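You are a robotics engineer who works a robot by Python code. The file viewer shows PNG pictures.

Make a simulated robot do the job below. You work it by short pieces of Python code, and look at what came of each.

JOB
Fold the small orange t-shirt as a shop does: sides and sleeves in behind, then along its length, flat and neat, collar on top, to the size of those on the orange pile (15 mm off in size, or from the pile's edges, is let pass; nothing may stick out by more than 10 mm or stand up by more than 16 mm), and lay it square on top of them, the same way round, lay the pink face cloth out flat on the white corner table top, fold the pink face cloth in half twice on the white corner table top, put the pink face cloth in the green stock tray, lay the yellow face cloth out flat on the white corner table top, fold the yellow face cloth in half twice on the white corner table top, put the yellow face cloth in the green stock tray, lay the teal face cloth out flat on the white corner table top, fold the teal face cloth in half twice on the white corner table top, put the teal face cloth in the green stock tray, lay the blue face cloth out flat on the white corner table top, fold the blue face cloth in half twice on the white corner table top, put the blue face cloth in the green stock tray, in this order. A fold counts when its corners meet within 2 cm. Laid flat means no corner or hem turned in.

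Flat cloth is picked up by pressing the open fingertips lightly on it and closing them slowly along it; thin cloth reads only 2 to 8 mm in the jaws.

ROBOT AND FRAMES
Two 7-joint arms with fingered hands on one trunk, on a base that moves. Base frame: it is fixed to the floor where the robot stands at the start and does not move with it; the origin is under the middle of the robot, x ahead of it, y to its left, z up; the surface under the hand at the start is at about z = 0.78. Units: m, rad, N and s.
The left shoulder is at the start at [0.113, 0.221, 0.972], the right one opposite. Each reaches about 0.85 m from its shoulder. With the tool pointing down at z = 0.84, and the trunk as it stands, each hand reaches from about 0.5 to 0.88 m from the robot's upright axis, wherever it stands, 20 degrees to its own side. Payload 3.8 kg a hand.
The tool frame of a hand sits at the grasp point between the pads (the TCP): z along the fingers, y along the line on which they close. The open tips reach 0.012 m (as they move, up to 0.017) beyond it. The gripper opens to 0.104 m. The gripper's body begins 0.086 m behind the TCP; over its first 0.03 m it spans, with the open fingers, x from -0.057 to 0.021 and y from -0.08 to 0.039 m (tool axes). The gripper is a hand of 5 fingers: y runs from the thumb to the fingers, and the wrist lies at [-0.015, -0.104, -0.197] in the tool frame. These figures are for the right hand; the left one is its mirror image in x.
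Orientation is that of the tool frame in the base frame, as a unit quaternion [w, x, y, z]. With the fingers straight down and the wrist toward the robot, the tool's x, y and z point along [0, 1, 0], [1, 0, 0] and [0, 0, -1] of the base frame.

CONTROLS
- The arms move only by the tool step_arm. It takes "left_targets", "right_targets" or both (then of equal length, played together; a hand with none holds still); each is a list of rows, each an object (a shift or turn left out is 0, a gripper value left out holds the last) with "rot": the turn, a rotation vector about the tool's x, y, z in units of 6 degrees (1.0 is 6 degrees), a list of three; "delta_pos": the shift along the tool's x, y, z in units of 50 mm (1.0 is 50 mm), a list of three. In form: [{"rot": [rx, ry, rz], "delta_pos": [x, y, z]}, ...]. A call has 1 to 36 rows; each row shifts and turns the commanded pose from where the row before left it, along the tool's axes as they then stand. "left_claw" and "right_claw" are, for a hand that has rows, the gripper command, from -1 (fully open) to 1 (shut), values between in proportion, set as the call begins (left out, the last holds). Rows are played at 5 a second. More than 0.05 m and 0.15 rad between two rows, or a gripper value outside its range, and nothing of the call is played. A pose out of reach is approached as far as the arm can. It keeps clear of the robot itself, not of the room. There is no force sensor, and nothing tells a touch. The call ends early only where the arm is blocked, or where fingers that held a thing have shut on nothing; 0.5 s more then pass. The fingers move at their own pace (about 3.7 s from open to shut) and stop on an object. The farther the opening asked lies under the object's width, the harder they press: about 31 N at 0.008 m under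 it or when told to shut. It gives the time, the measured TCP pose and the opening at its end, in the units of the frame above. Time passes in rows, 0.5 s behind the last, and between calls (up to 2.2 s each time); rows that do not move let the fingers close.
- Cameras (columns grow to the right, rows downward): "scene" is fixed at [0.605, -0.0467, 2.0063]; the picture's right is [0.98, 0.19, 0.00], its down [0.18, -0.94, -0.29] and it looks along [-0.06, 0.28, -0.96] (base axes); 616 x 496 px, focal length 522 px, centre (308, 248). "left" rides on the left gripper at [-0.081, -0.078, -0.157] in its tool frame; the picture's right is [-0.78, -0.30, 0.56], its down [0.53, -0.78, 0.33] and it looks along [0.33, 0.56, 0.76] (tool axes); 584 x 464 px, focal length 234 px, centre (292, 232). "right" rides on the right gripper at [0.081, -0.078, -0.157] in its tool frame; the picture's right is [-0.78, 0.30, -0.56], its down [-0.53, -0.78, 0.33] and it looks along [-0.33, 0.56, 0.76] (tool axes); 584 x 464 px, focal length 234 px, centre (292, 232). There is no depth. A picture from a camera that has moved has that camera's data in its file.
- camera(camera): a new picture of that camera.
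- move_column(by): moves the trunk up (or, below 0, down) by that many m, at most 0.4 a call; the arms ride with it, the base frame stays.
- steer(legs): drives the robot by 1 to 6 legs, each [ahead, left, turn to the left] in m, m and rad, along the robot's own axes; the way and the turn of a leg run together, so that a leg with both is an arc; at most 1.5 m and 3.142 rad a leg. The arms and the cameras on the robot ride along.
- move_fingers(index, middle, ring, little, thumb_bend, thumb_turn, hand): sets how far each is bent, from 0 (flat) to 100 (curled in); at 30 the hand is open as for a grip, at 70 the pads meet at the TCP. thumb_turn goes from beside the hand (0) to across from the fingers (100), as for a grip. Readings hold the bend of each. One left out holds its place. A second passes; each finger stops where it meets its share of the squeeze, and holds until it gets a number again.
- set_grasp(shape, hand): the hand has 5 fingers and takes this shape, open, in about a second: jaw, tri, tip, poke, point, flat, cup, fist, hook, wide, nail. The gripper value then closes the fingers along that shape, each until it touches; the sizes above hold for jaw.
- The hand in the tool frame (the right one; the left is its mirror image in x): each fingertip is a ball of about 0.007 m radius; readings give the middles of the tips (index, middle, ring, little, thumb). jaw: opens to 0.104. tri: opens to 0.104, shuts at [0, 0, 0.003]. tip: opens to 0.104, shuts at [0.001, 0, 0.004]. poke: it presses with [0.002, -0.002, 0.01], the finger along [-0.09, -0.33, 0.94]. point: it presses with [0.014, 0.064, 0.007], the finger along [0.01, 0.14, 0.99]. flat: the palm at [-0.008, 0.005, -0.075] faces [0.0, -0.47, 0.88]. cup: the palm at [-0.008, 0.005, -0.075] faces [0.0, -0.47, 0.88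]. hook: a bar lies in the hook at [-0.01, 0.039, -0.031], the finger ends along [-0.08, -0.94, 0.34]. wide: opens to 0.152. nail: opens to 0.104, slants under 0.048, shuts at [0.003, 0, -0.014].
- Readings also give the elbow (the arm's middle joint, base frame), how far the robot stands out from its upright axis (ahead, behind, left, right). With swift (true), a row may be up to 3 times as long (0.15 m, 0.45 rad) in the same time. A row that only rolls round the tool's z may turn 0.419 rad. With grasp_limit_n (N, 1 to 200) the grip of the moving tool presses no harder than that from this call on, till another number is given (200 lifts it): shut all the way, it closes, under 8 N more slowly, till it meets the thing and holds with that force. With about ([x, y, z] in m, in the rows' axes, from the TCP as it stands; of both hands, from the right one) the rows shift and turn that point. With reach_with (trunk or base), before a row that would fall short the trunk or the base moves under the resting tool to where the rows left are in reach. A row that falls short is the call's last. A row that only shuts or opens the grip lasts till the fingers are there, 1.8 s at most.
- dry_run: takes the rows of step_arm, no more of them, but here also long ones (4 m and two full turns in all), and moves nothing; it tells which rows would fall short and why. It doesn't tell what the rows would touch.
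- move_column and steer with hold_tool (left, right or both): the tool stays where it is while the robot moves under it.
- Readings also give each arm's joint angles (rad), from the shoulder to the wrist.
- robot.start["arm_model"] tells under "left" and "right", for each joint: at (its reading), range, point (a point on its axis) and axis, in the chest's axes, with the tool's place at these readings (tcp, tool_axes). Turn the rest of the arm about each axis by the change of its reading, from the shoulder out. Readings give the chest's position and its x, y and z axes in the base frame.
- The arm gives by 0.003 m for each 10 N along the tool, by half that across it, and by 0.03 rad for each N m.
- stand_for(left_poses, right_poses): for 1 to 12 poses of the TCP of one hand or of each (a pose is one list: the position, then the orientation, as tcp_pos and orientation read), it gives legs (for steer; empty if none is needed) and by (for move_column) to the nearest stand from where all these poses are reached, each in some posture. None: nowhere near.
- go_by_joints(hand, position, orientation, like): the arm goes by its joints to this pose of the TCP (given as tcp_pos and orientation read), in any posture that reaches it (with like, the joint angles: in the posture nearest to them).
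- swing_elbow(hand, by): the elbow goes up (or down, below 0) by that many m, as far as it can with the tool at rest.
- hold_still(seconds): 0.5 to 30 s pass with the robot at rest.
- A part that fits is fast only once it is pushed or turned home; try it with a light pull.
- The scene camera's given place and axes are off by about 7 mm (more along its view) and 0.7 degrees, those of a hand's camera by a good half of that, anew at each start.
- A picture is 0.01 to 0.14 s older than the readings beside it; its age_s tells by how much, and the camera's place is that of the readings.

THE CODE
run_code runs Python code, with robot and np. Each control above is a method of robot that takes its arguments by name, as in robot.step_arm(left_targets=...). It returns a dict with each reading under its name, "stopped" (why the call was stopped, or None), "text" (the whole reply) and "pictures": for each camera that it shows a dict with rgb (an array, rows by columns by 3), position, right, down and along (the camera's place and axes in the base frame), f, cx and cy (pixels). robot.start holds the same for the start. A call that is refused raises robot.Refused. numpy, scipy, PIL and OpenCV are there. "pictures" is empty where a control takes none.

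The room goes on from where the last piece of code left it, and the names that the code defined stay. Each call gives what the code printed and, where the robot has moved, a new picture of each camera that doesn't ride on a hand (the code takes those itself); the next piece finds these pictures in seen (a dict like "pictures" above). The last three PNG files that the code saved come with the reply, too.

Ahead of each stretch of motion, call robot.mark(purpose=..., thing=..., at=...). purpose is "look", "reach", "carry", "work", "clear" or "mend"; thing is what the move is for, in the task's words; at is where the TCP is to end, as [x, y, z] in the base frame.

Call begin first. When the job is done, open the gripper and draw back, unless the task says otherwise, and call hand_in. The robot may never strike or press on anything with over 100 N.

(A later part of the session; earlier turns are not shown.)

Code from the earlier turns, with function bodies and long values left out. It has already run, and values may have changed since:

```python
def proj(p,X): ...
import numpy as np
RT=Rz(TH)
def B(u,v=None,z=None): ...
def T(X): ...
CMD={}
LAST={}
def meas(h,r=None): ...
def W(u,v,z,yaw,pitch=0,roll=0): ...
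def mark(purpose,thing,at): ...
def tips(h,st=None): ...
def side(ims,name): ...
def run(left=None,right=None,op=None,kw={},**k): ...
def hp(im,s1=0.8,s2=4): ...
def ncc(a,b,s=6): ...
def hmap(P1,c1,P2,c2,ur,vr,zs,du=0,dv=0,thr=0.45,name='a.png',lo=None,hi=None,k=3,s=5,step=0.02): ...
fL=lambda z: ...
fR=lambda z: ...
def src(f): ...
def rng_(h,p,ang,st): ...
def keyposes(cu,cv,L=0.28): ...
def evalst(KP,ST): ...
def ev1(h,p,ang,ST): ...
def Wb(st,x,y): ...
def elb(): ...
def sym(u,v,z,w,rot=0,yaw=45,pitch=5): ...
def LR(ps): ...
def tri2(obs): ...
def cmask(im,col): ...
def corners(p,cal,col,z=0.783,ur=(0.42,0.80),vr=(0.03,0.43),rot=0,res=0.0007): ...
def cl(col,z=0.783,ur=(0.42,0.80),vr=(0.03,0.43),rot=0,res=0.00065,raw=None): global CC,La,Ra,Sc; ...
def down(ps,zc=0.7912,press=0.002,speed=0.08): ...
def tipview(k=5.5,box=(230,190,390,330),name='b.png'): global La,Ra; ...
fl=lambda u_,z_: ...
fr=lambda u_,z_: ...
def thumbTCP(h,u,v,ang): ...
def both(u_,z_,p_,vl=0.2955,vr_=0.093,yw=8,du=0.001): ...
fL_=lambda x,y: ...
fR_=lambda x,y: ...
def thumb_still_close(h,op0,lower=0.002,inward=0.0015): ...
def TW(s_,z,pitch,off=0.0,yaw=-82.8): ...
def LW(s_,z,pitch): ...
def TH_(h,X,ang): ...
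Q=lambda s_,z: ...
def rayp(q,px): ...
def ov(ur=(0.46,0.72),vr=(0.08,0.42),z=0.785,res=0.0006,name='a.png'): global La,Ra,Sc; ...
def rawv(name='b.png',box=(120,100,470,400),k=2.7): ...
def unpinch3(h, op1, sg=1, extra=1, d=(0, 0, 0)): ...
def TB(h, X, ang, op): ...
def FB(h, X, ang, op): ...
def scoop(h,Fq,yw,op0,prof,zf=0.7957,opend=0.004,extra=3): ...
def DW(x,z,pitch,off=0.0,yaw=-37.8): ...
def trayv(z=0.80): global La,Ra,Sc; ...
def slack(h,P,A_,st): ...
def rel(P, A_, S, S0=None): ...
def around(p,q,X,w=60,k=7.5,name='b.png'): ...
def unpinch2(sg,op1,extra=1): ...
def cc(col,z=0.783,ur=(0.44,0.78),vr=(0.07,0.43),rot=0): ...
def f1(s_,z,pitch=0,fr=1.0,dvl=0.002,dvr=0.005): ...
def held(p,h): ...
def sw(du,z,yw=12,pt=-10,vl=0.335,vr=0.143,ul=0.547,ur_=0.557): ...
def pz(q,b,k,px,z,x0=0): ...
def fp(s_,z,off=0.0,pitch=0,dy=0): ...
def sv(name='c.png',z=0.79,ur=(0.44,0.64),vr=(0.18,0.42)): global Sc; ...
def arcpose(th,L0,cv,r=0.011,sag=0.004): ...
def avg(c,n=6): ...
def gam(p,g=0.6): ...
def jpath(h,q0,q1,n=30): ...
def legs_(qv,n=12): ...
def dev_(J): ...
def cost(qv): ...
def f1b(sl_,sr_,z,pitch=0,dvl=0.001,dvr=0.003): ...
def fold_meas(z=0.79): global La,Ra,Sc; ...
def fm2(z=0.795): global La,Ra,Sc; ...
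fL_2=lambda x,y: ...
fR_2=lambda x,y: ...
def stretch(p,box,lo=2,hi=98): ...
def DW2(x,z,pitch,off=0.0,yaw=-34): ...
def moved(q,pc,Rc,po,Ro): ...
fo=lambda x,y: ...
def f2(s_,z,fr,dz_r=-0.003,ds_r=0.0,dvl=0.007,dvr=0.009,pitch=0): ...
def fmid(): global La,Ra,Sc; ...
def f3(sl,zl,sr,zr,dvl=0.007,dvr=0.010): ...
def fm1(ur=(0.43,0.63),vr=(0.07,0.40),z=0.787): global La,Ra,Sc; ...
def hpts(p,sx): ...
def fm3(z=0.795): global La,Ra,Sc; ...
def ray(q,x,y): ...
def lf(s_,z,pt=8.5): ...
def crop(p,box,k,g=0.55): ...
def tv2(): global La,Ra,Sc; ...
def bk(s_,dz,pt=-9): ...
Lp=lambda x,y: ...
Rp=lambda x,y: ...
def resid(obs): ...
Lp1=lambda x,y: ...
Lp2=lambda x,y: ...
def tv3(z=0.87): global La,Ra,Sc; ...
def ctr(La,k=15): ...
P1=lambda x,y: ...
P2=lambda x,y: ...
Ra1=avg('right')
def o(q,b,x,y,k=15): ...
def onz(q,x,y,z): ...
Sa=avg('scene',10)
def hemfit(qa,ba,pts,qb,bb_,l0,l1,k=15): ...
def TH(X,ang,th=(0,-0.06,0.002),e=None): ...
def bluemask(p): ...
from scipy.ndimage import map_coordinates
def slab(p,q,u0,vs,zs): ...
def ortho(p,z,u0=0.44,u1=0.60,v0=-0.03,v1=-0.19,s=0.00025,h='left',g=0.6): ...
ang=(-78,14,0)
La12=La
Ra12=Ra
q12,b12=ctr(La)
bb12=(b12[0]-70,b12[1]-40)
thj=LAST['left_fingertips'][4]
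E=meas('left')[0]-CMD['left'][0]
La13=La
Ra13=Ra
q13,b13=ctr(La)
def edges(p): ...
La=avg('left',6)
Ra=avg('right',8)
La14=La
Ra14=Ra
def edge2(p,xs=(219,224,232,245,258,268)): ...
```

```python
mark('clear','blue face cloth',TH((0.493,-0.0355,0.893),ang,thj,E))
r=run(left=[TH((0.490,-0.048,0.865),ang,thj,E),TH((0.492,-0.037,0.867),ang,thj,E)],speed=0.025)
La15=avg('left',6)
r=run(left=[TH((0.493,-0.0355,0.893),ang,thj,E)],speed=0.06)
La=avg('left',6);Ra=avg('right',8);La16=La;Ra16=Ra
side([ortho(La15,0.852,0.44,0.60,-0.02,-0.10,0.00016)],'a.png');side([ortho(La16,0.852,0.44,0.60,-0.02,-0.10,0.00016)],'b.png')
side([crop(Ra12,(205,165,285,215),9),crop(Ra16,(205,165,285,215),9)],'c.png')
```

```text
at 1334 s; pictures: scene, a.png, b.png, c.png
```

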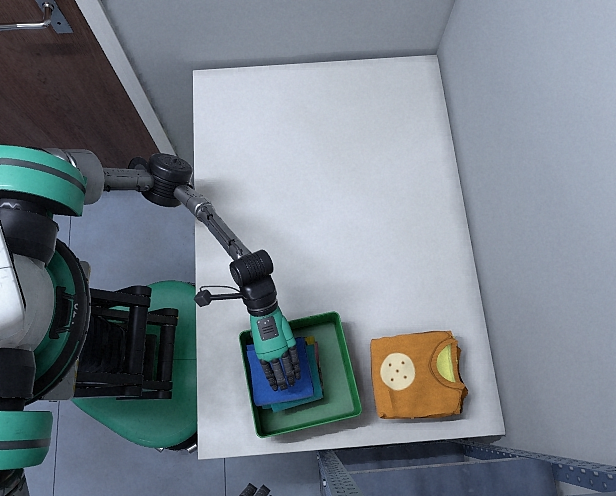

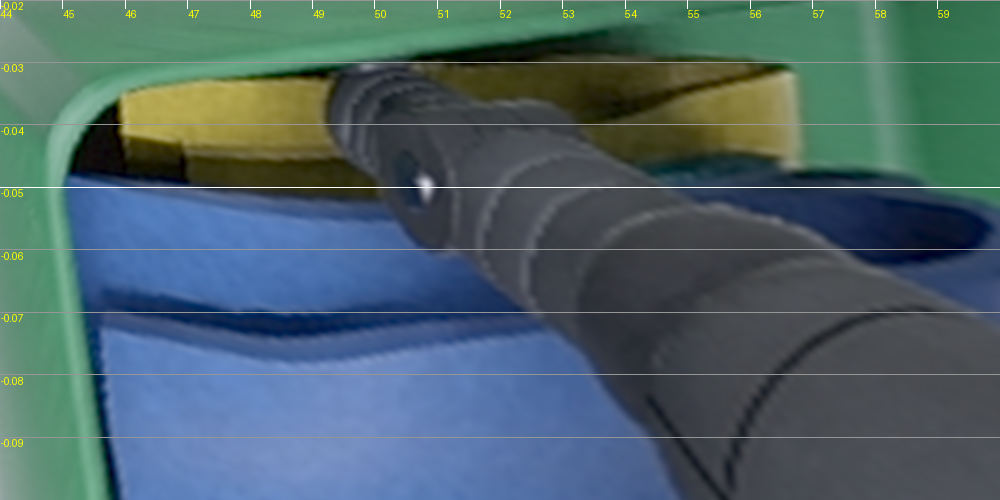

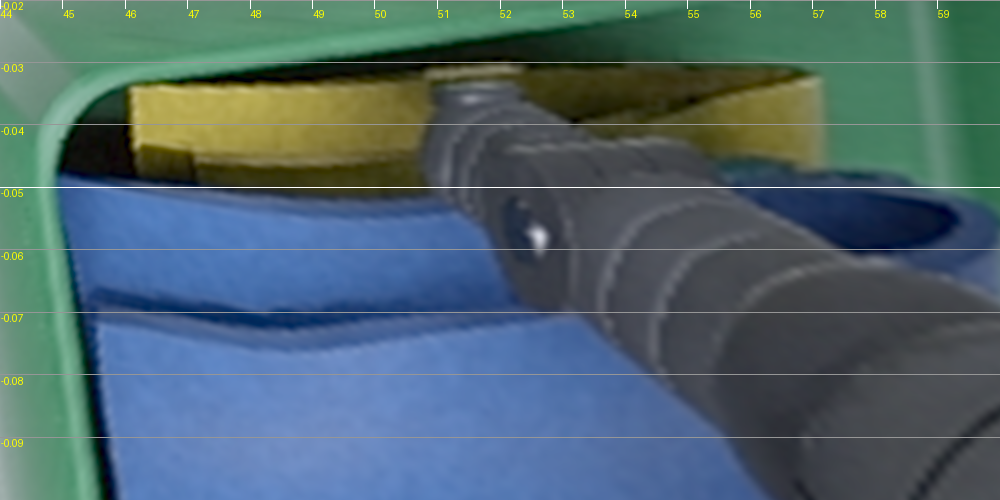

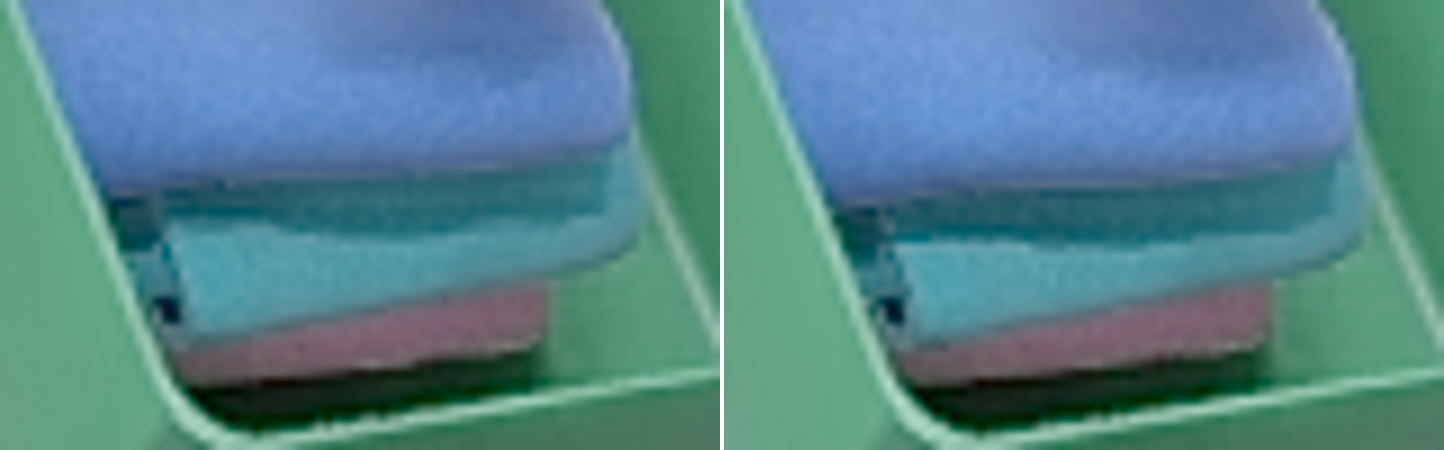

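```python
S16=avg('scene',16)
side([crop(Sa,(240,333,264,357),28,0.6),crop(S16,(240,333,264,357),28,0.6)],'a.png')
q16,b16=ctr(La16);q15,b15=ctr(La15)
b16=(b16[0]-10,b16[1]-10,b16[2]+10,b16[3]+10);b15=(b15[0]-10,b15[1]-10,b15[2]+10,b15[3]+10)
side([crop(La16,b16,9),crop(La15,b15,9)],'b.png')
side([crop(Ra1,(180,100,240,135),12),crop(Ra16,(180,100,240,135),12)],'c.png')
for X in [(0.4506,-0.0458,0.849),(0.4545,-0.0564,0.8698)]: print((np.array(proj(Sa,B(np.array(X))))[:2]-[240,333]+0.5)*28)
```

```text
[244.32785253  43.94382842]
[271.27318355 142.18167189]
at 1334 s; pictures: a.png, b.png, c.png
```

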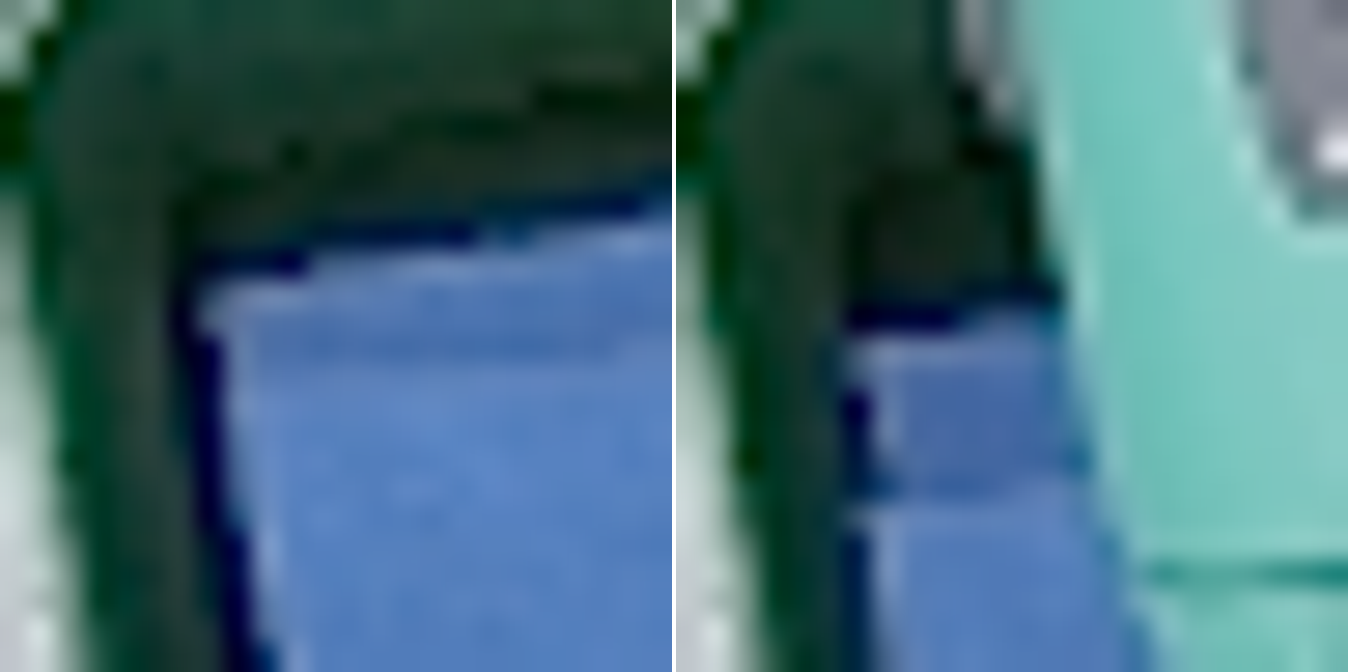

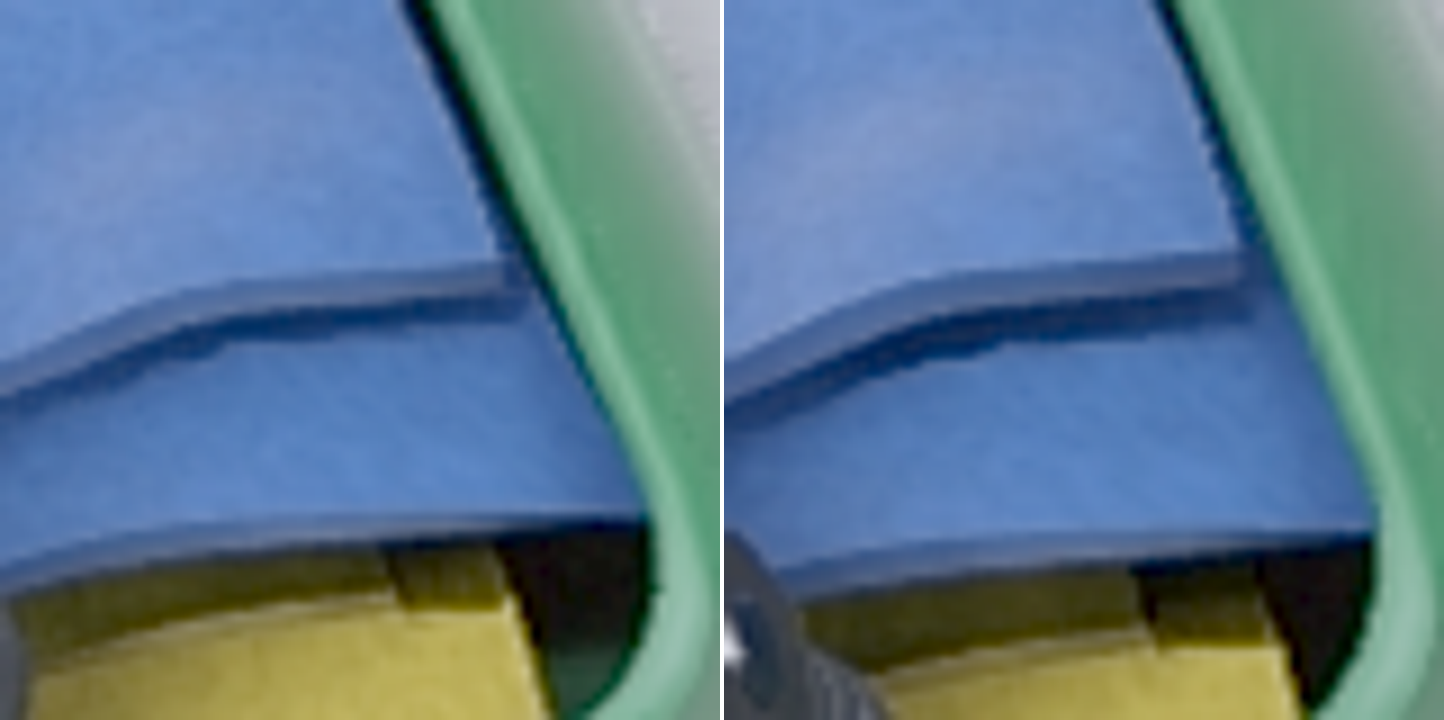

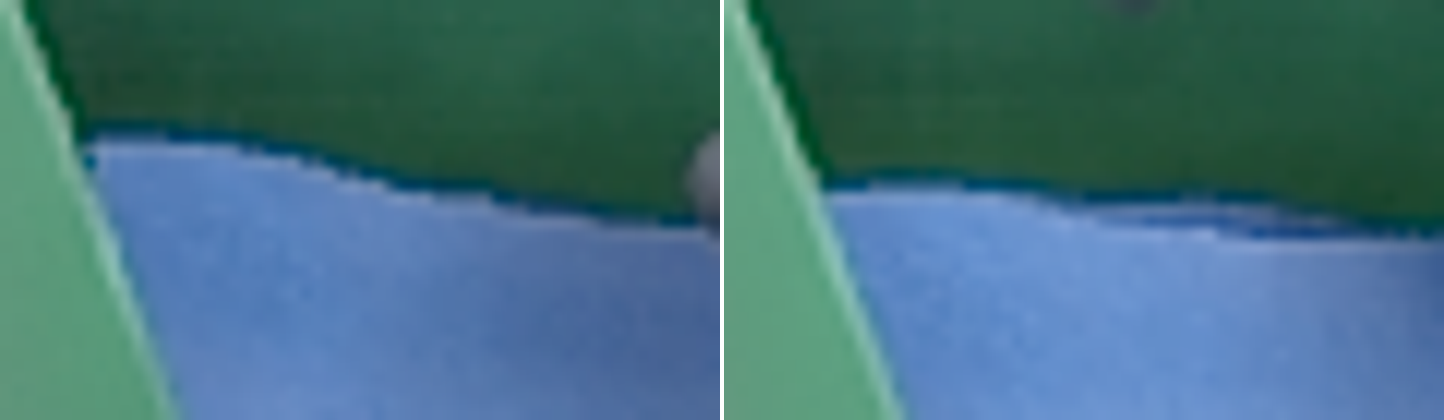

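```python
mark('mend','blue face cloth',TH((0.494,-0.059,0.859),ang,thj,E))
r=run(left=[TH((0.484,-0.056,0.882),ang,thj,E),TH((0.483,-0.0595,0.872),ang,thj,E),TH((0.483,-0.060,0.8585),ang,thj,E)],speed=0.035)
print((tips('left')@RT).round(4)[[0,1,4]])
La17=avg('left',6);Ra17=avg('right',6)
q17,b17=ctr(La17);side([crop(La17,(b17[0]-70,b17[1]-40,b17[2]+30,b17[3]+30),7)],'a.png');side([ortho(La17,0.852,0.44,0.60,-0.02,-0.10,0.00016)],'b.png')
```

```text
[[ 0.5009 -0.1717  0.8856]
 [ 0.5179 -0.1706  0.8854]
 [ 0.4833 -0.059   0.8587]]
at 1336 s; pictures: scene, a.png, b.png
```

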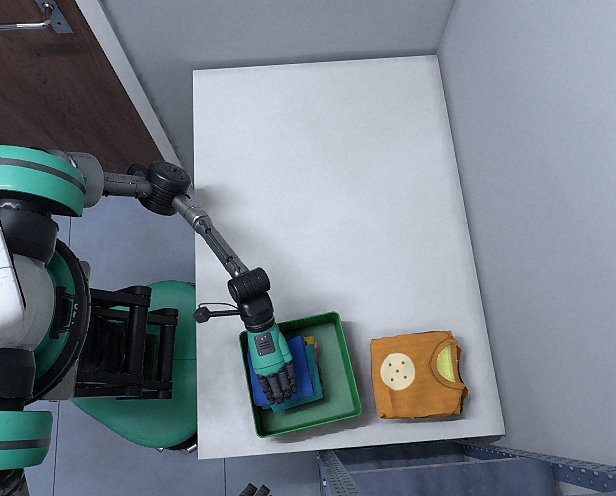

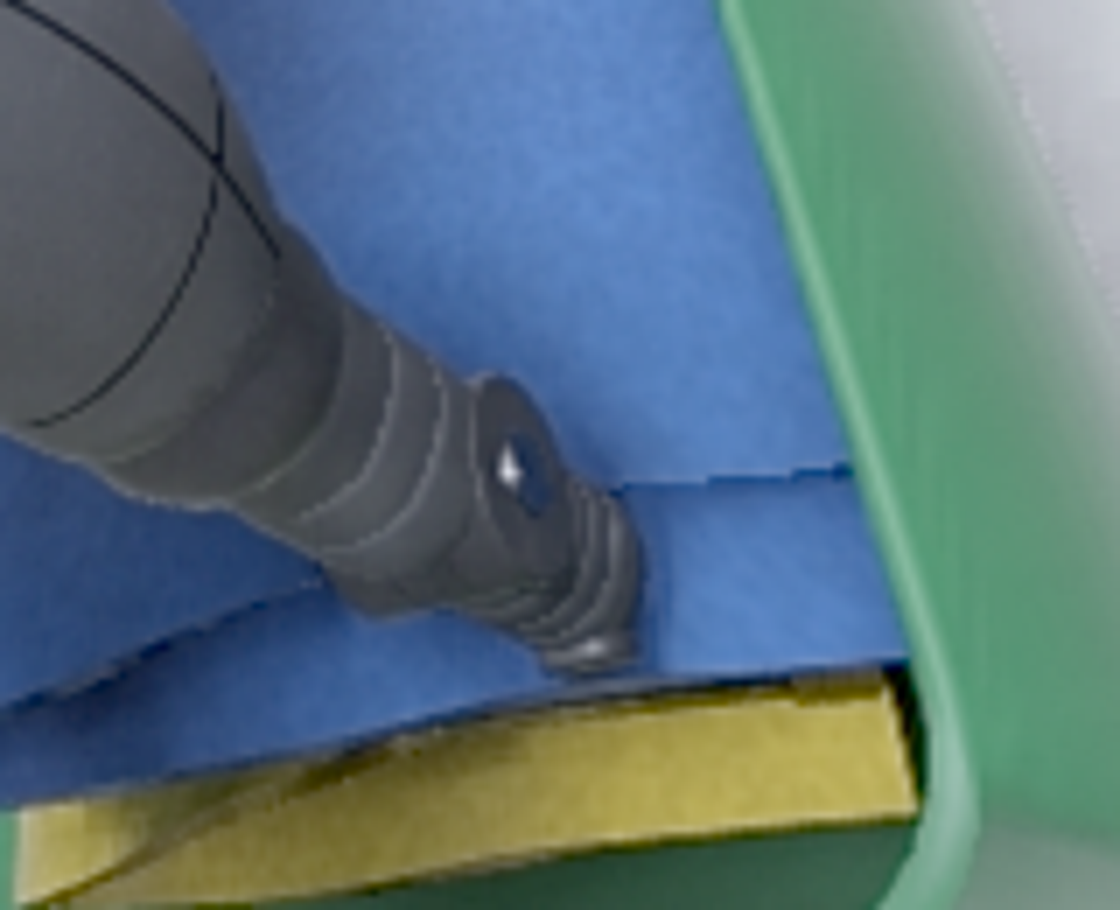

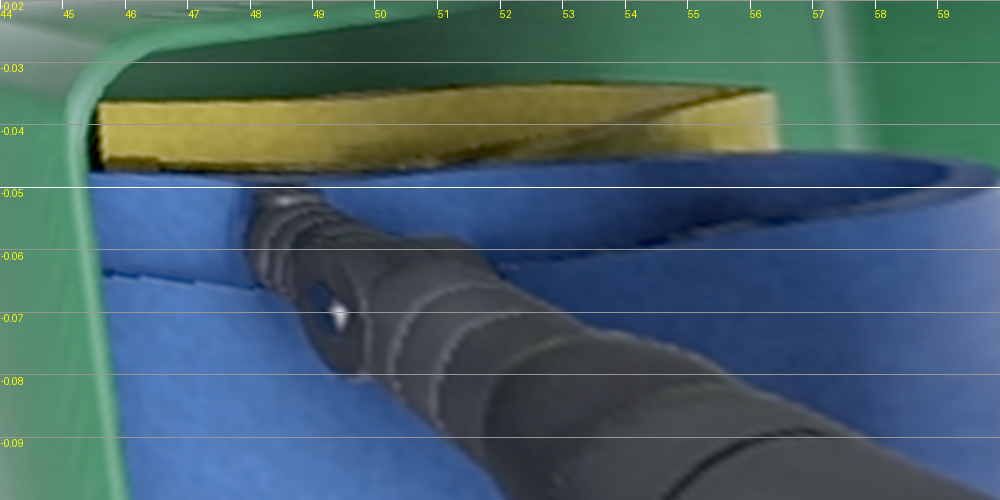

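```python
r=run(left=[TH((0.494,-0.060,0.8585),ang,thj,E)],speed=0.012)
print((tips('left')@RT).round(4)[[0,1,4]])
La18=avg('left',6);Ra18=avg('right',6)
q18,b18=ctr(La18);side([crop(La18,(b18[0]-70,b18[1]-40,b18[2]+30,b18[3]+30),7)],'a.png');side([ortho(La18,0.852,0.44,0.60,-0.02,-0.10,0.00016)],'b.png')
side([crop(Ra17,(180,100,300,220),6),crop(Ra18,(180,100,300,220),6)],'c.png')
```

```text
[[ 0.5111 -0.1716  0.8855]
 [ 0.5282 -0.1704  0.8853]
 [ 0.4938 -0.0586  0.8589]]
at 1337 s; pictures: scene, a.png, b.png, c.png
```

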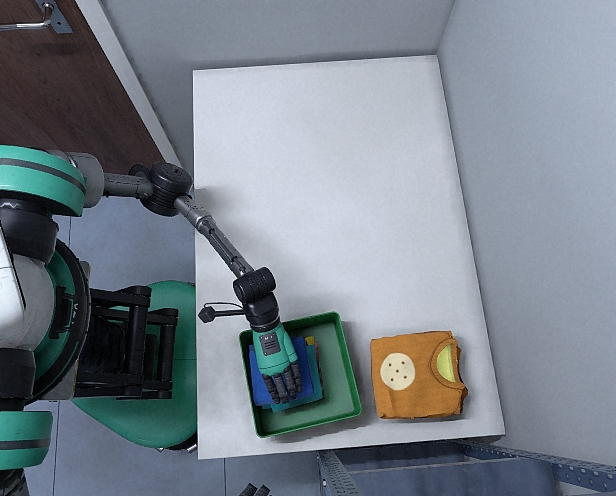

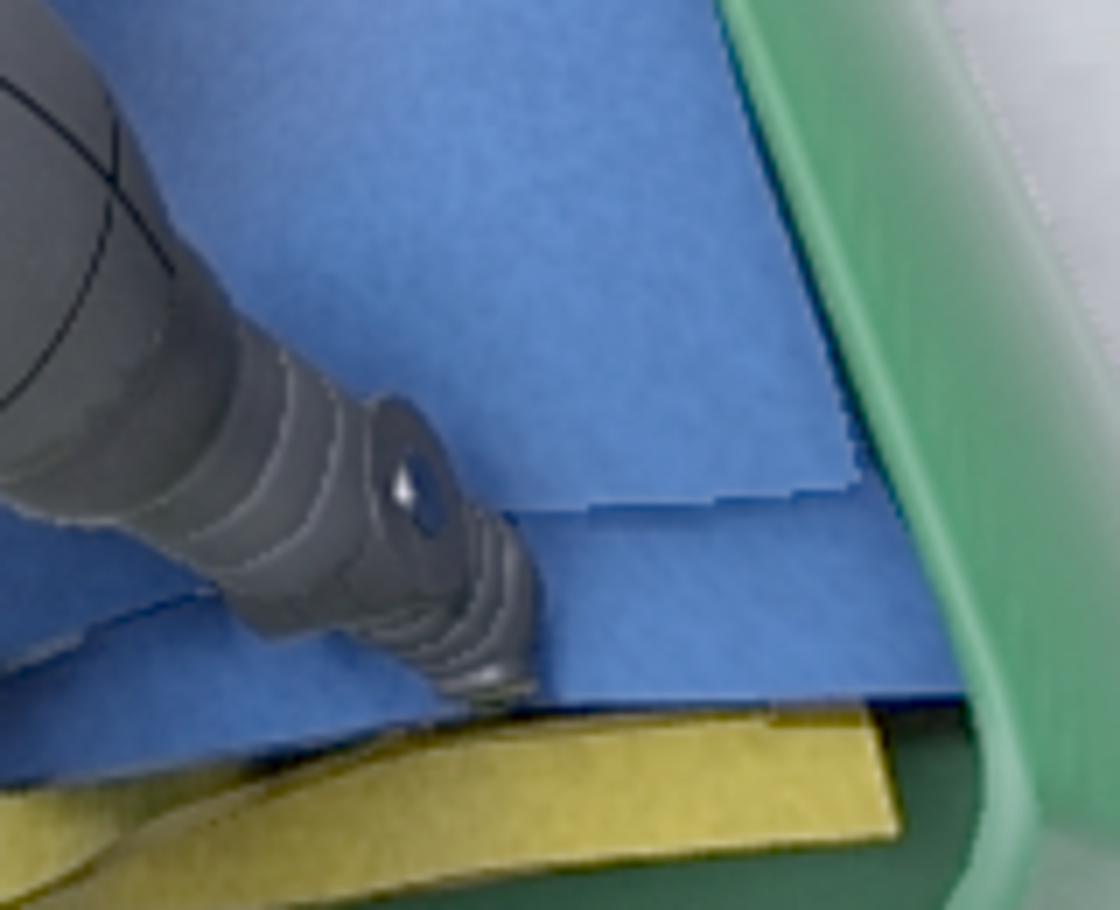

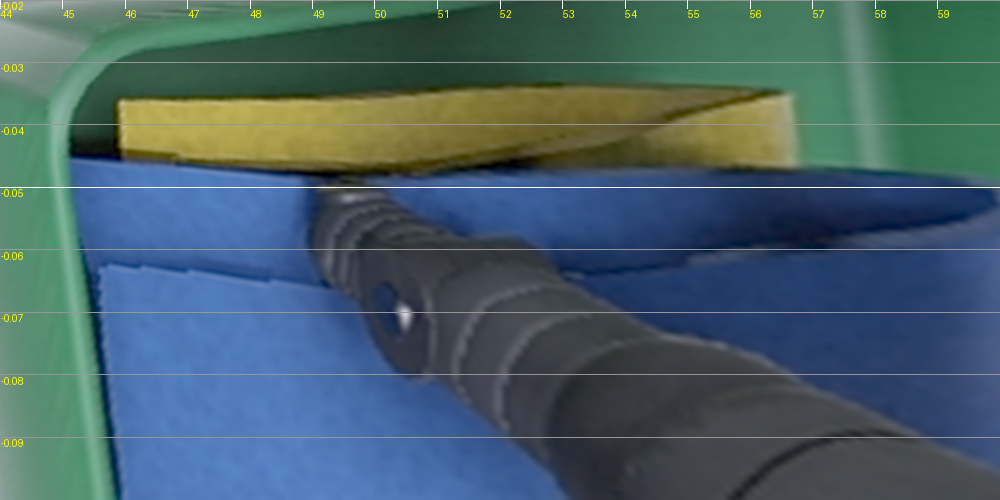

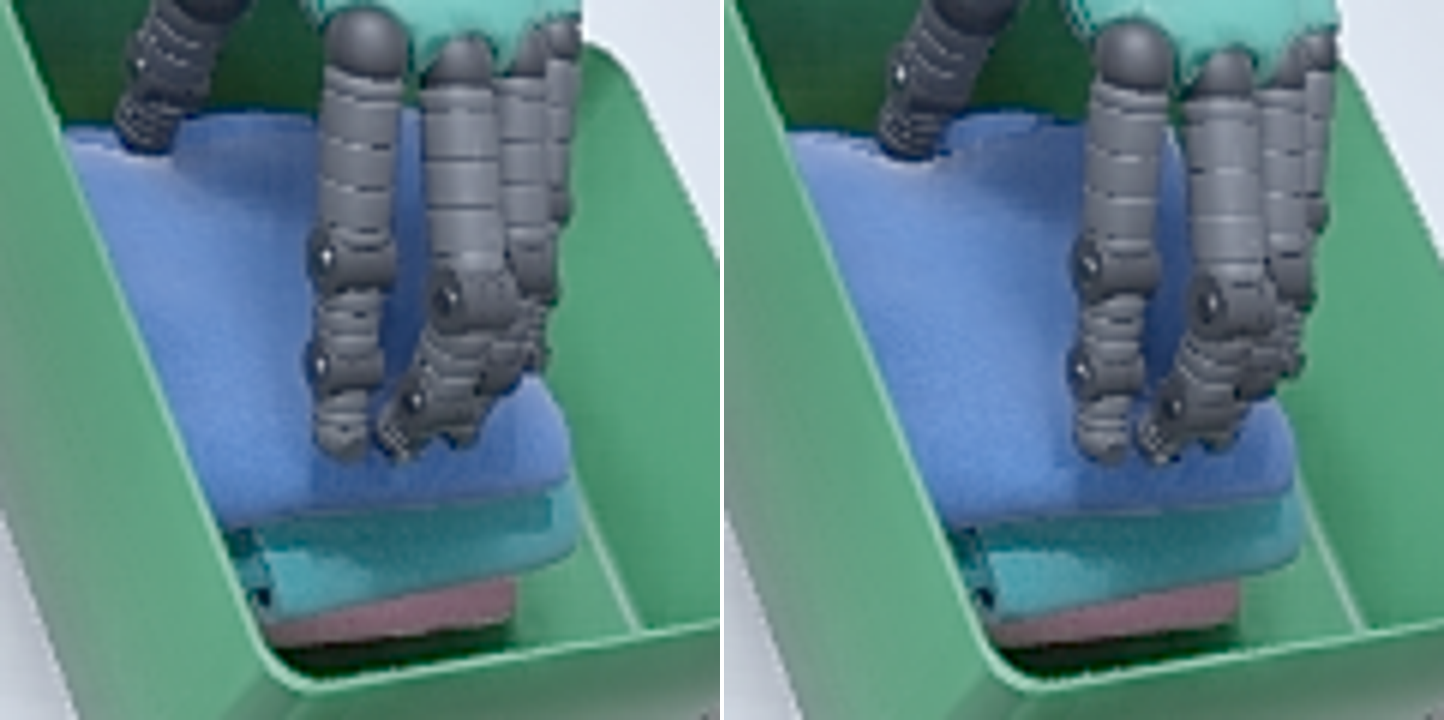

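```python
r=run(left=[TH((0.494,-0.060,0.875),ang,thj,E),TH((0.497,-0.050,0.893),ang,thj,E)],speed=0.04)
La19=avg('left',8);Ra19=avg('right',6);S19=avg('scene',16)
q19,b19=ctr(La19);b19=(b19[0]-10,b19[1]-10,b19[2]+10,b19[3]+10)
side([crop(La19,b19,9),crop(S19,(240,333,264,357),28,0.6)],'a.png');side([ortho(La19,0.852,0.44,0.60,-0.02,-0.10,0.00016)],'b.png')
side([crop(Ra16,(180,100,240,135),12),crop(Ra19,(180,100,240,135),12)],'c.png')
```

```text
at 1342 s; pictures: scene, a.png, b.png, c.png
```

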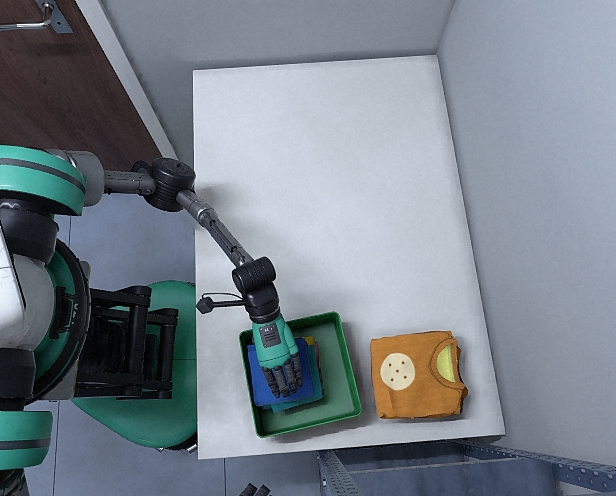

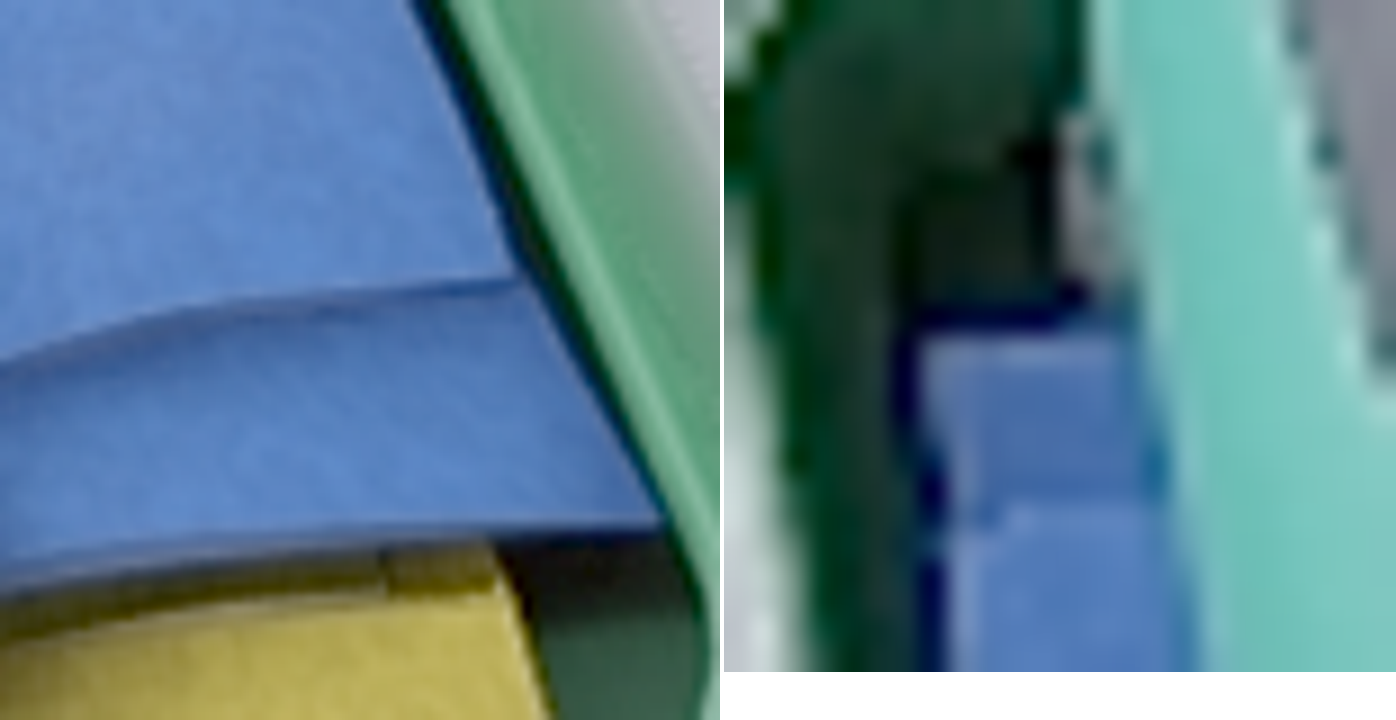

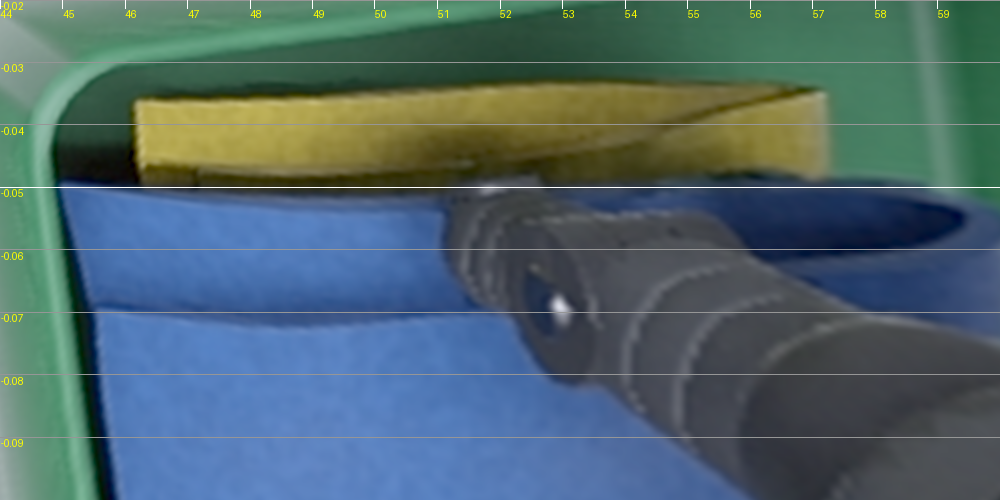

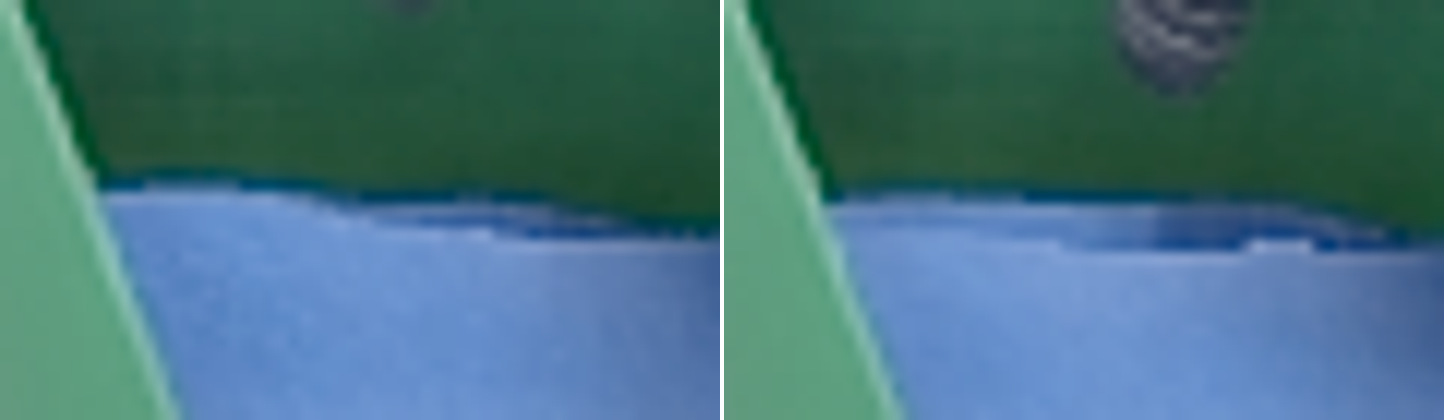

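```python
mark('mend','blue face cloth',TH((0.486,-0.080,0.8635),ang,thj,E))
r=run(left=[TH((0.485,-0.085,0.884),ang,thj,E),TH((0.483,-0.088,0.874),ang,thj,E),TH((0.483,-0.088,0.8635),ang,thj,E)],speed=0.04)
print((tips('left')@RT).round(4)[[0,1,4]])
La20=avg('left',4);Ra20=avg('right',4)
r=run(left=[TH((0.486,-0.080,0.863),ang,thj,E)],speed=0.012)
print((tips('left')@RT).round(4)[[0,1,4]])
La21=avg('left',4);Ra21=avg('right',4)
side([ortho(La20,0.858,0.44,0.60,-0.02,-0.10,0.00016)],'a.png');side([ortho(La21,0.858,0.44,0.60,-0.02,-0.10,0.00016)],'b.png')
side([crop(Ra20,(180,100,300,220),6),crop(Ra21,(180,100,300,220),6)],'c.png')
```

```text
[[ 0.5005 -0.1993  0.8905]
 [ 0.5175 -0.1981  0.8903]
 [ 0.4818 -0.0867  0.8636]]
[[ 0.5029 -0.1923  0.8901]
 [ 0.5199 -0.1911  0.8899]
 [ 0.4857 -0.0849  0.8643]]
at 1347 s; pictures: scene, a.png, b.png, c.png
```

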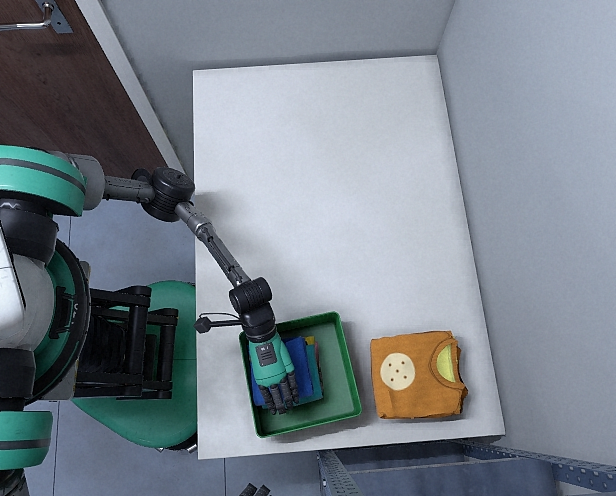

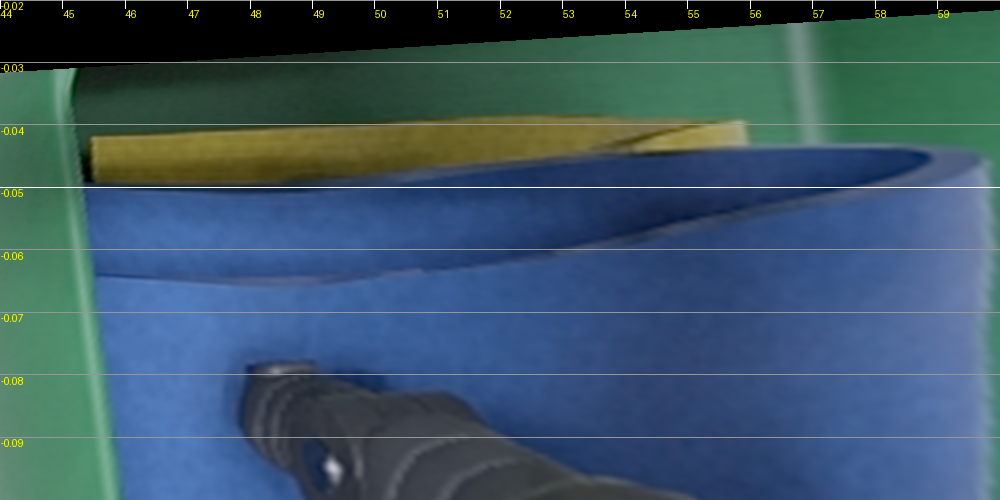

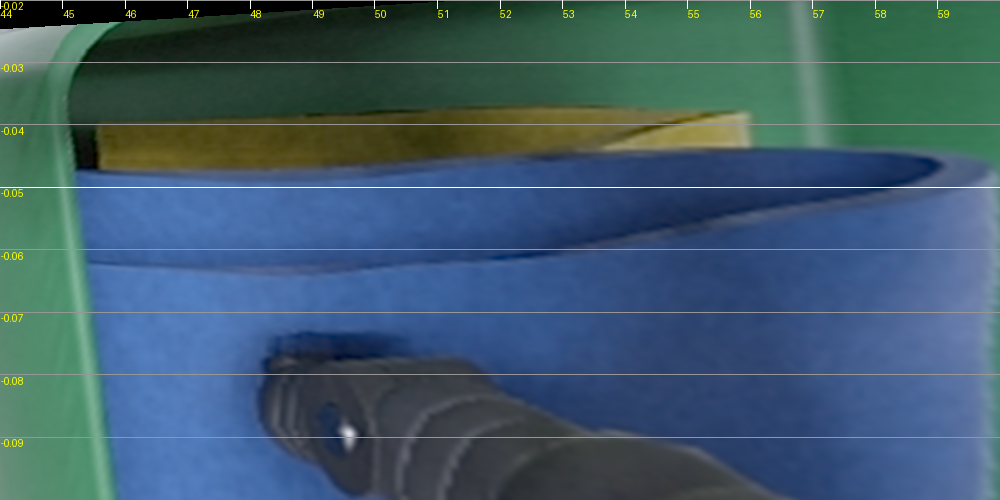

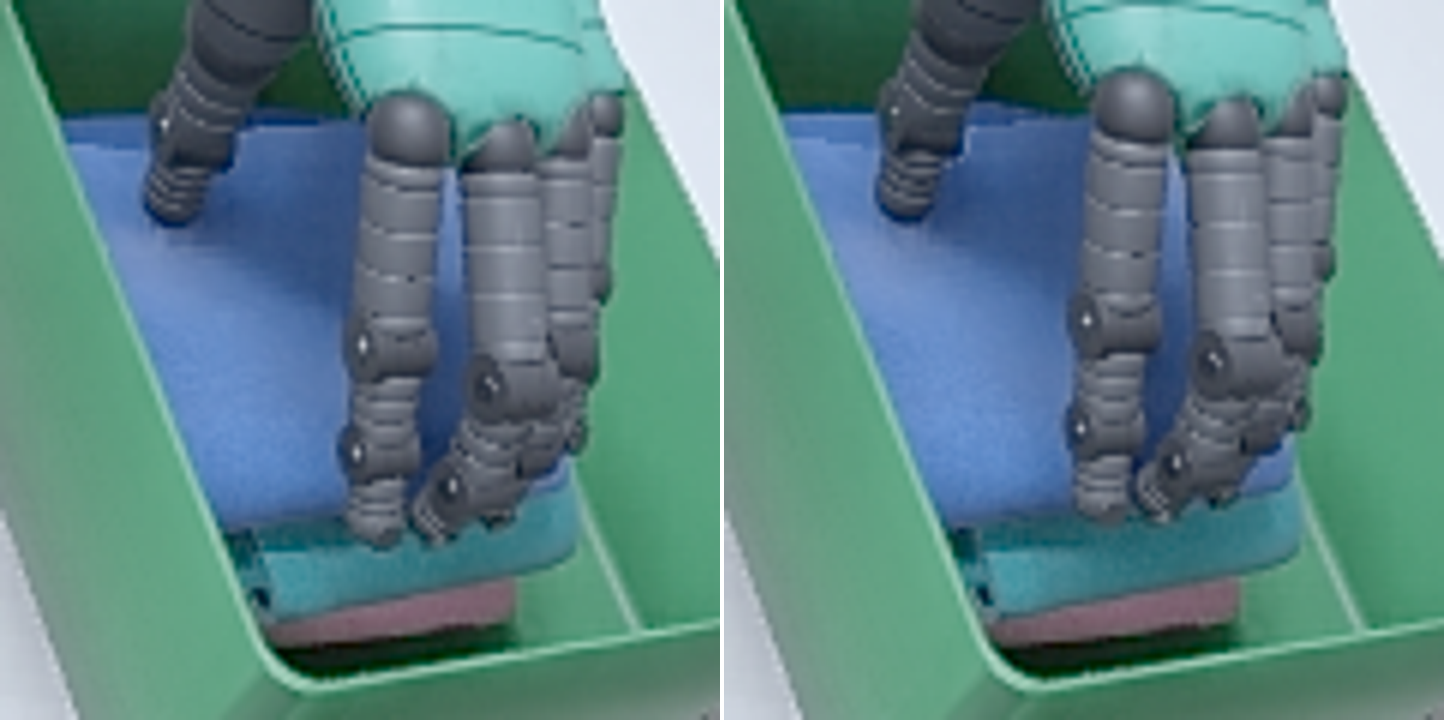

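```python
r=run(left=[TH((0.4865,-0.078,0.8665),ang,thj,E)],speed=0.005)
print((tips('left')@RT).round(4)[[0,1,4]])
La22=avg('left',4);Ra22=avg('right',4)
side([ortho(La22,0.858,0.44,0.60,-0.02,-0.10,0.00016)],'b.png')
side([crop(Ra21,(180,100,300,220),6),crop(Ra22,(180,100,300,220),6)],'c.png')
```

```text
[[ 0.5039 -0.1894  0.8936]
 [ 0.5209 -0.1882  0.8934]
 [ 0.487  -0.078   0.8657]]
at 1351 s; pictures: scene, b.png, c.png
```

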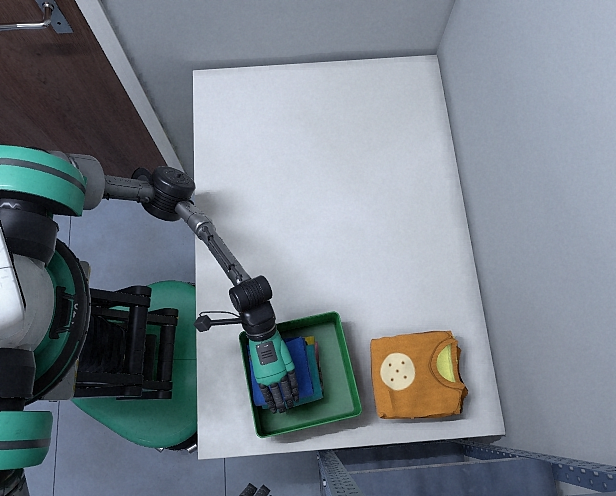

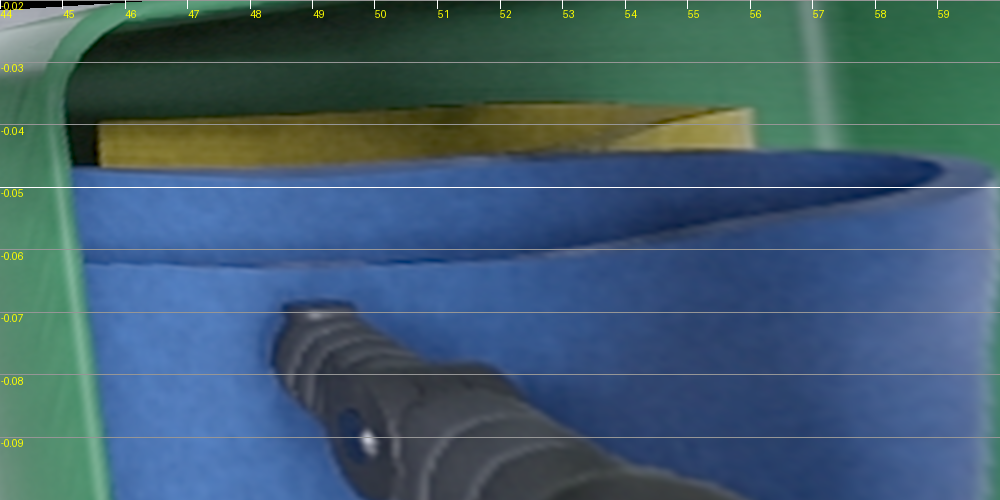

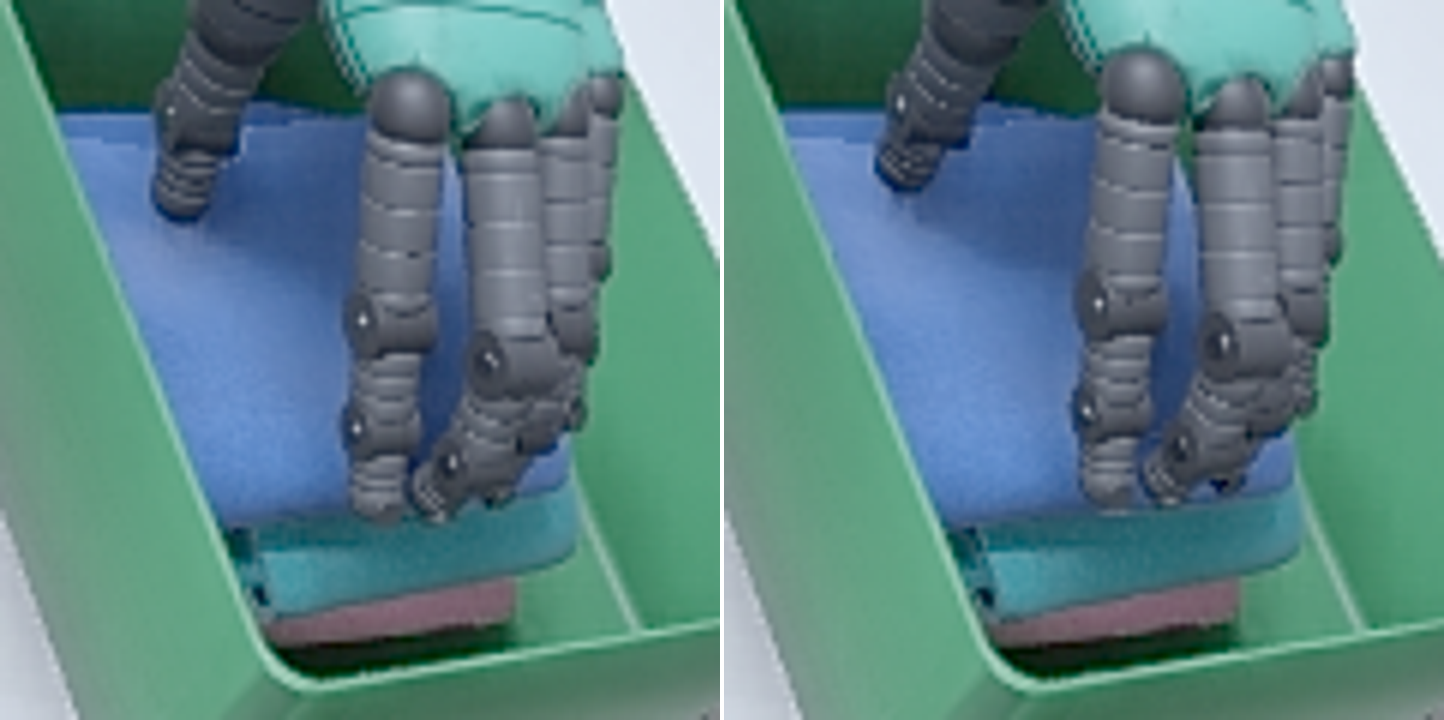

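```python
mark('clear','blue face cloth',W(0.535,0.02,0.935,-66,4))
r=run(left=[TH((0.488,-0.078,0.880),ang,thj,E),TH((0.505,-0.075,0.900),(-76,12,0),thj,E)],speed=0.05)
La23=avg('left',10);q23,b23=ctr(La23)
r=run(left=[W(0.525,-0.07,0.935,-72,8),W(0.535,0.02,0.935,-66,4)],speed=0.12)
La24=avg('left',10);q24,b24=ctr(La24);S24=avg('scene',16);Ra24=avg('right',8)
print(T(np.array(q23['position'])).round(3),T(np.array(q24['position'])).round(3))
b23=(b23[0]-5,b23[1]-5,b23[2]+15,b23[3]+15)
side([crop(La23,b23,11.25)],'a.png');side([crop(La24,b24,15)],'b.png');side([crop(S24,(240,333,264,357),28,0.6),crop(Ra24,(180,100,240,135),12)],'c.png')
```

```text
[ 0.417 -0.04   1.05 ] [0.427 0.072 1.083]
at 1354 s; pictures: scene, a.png, b.png, c.png
```

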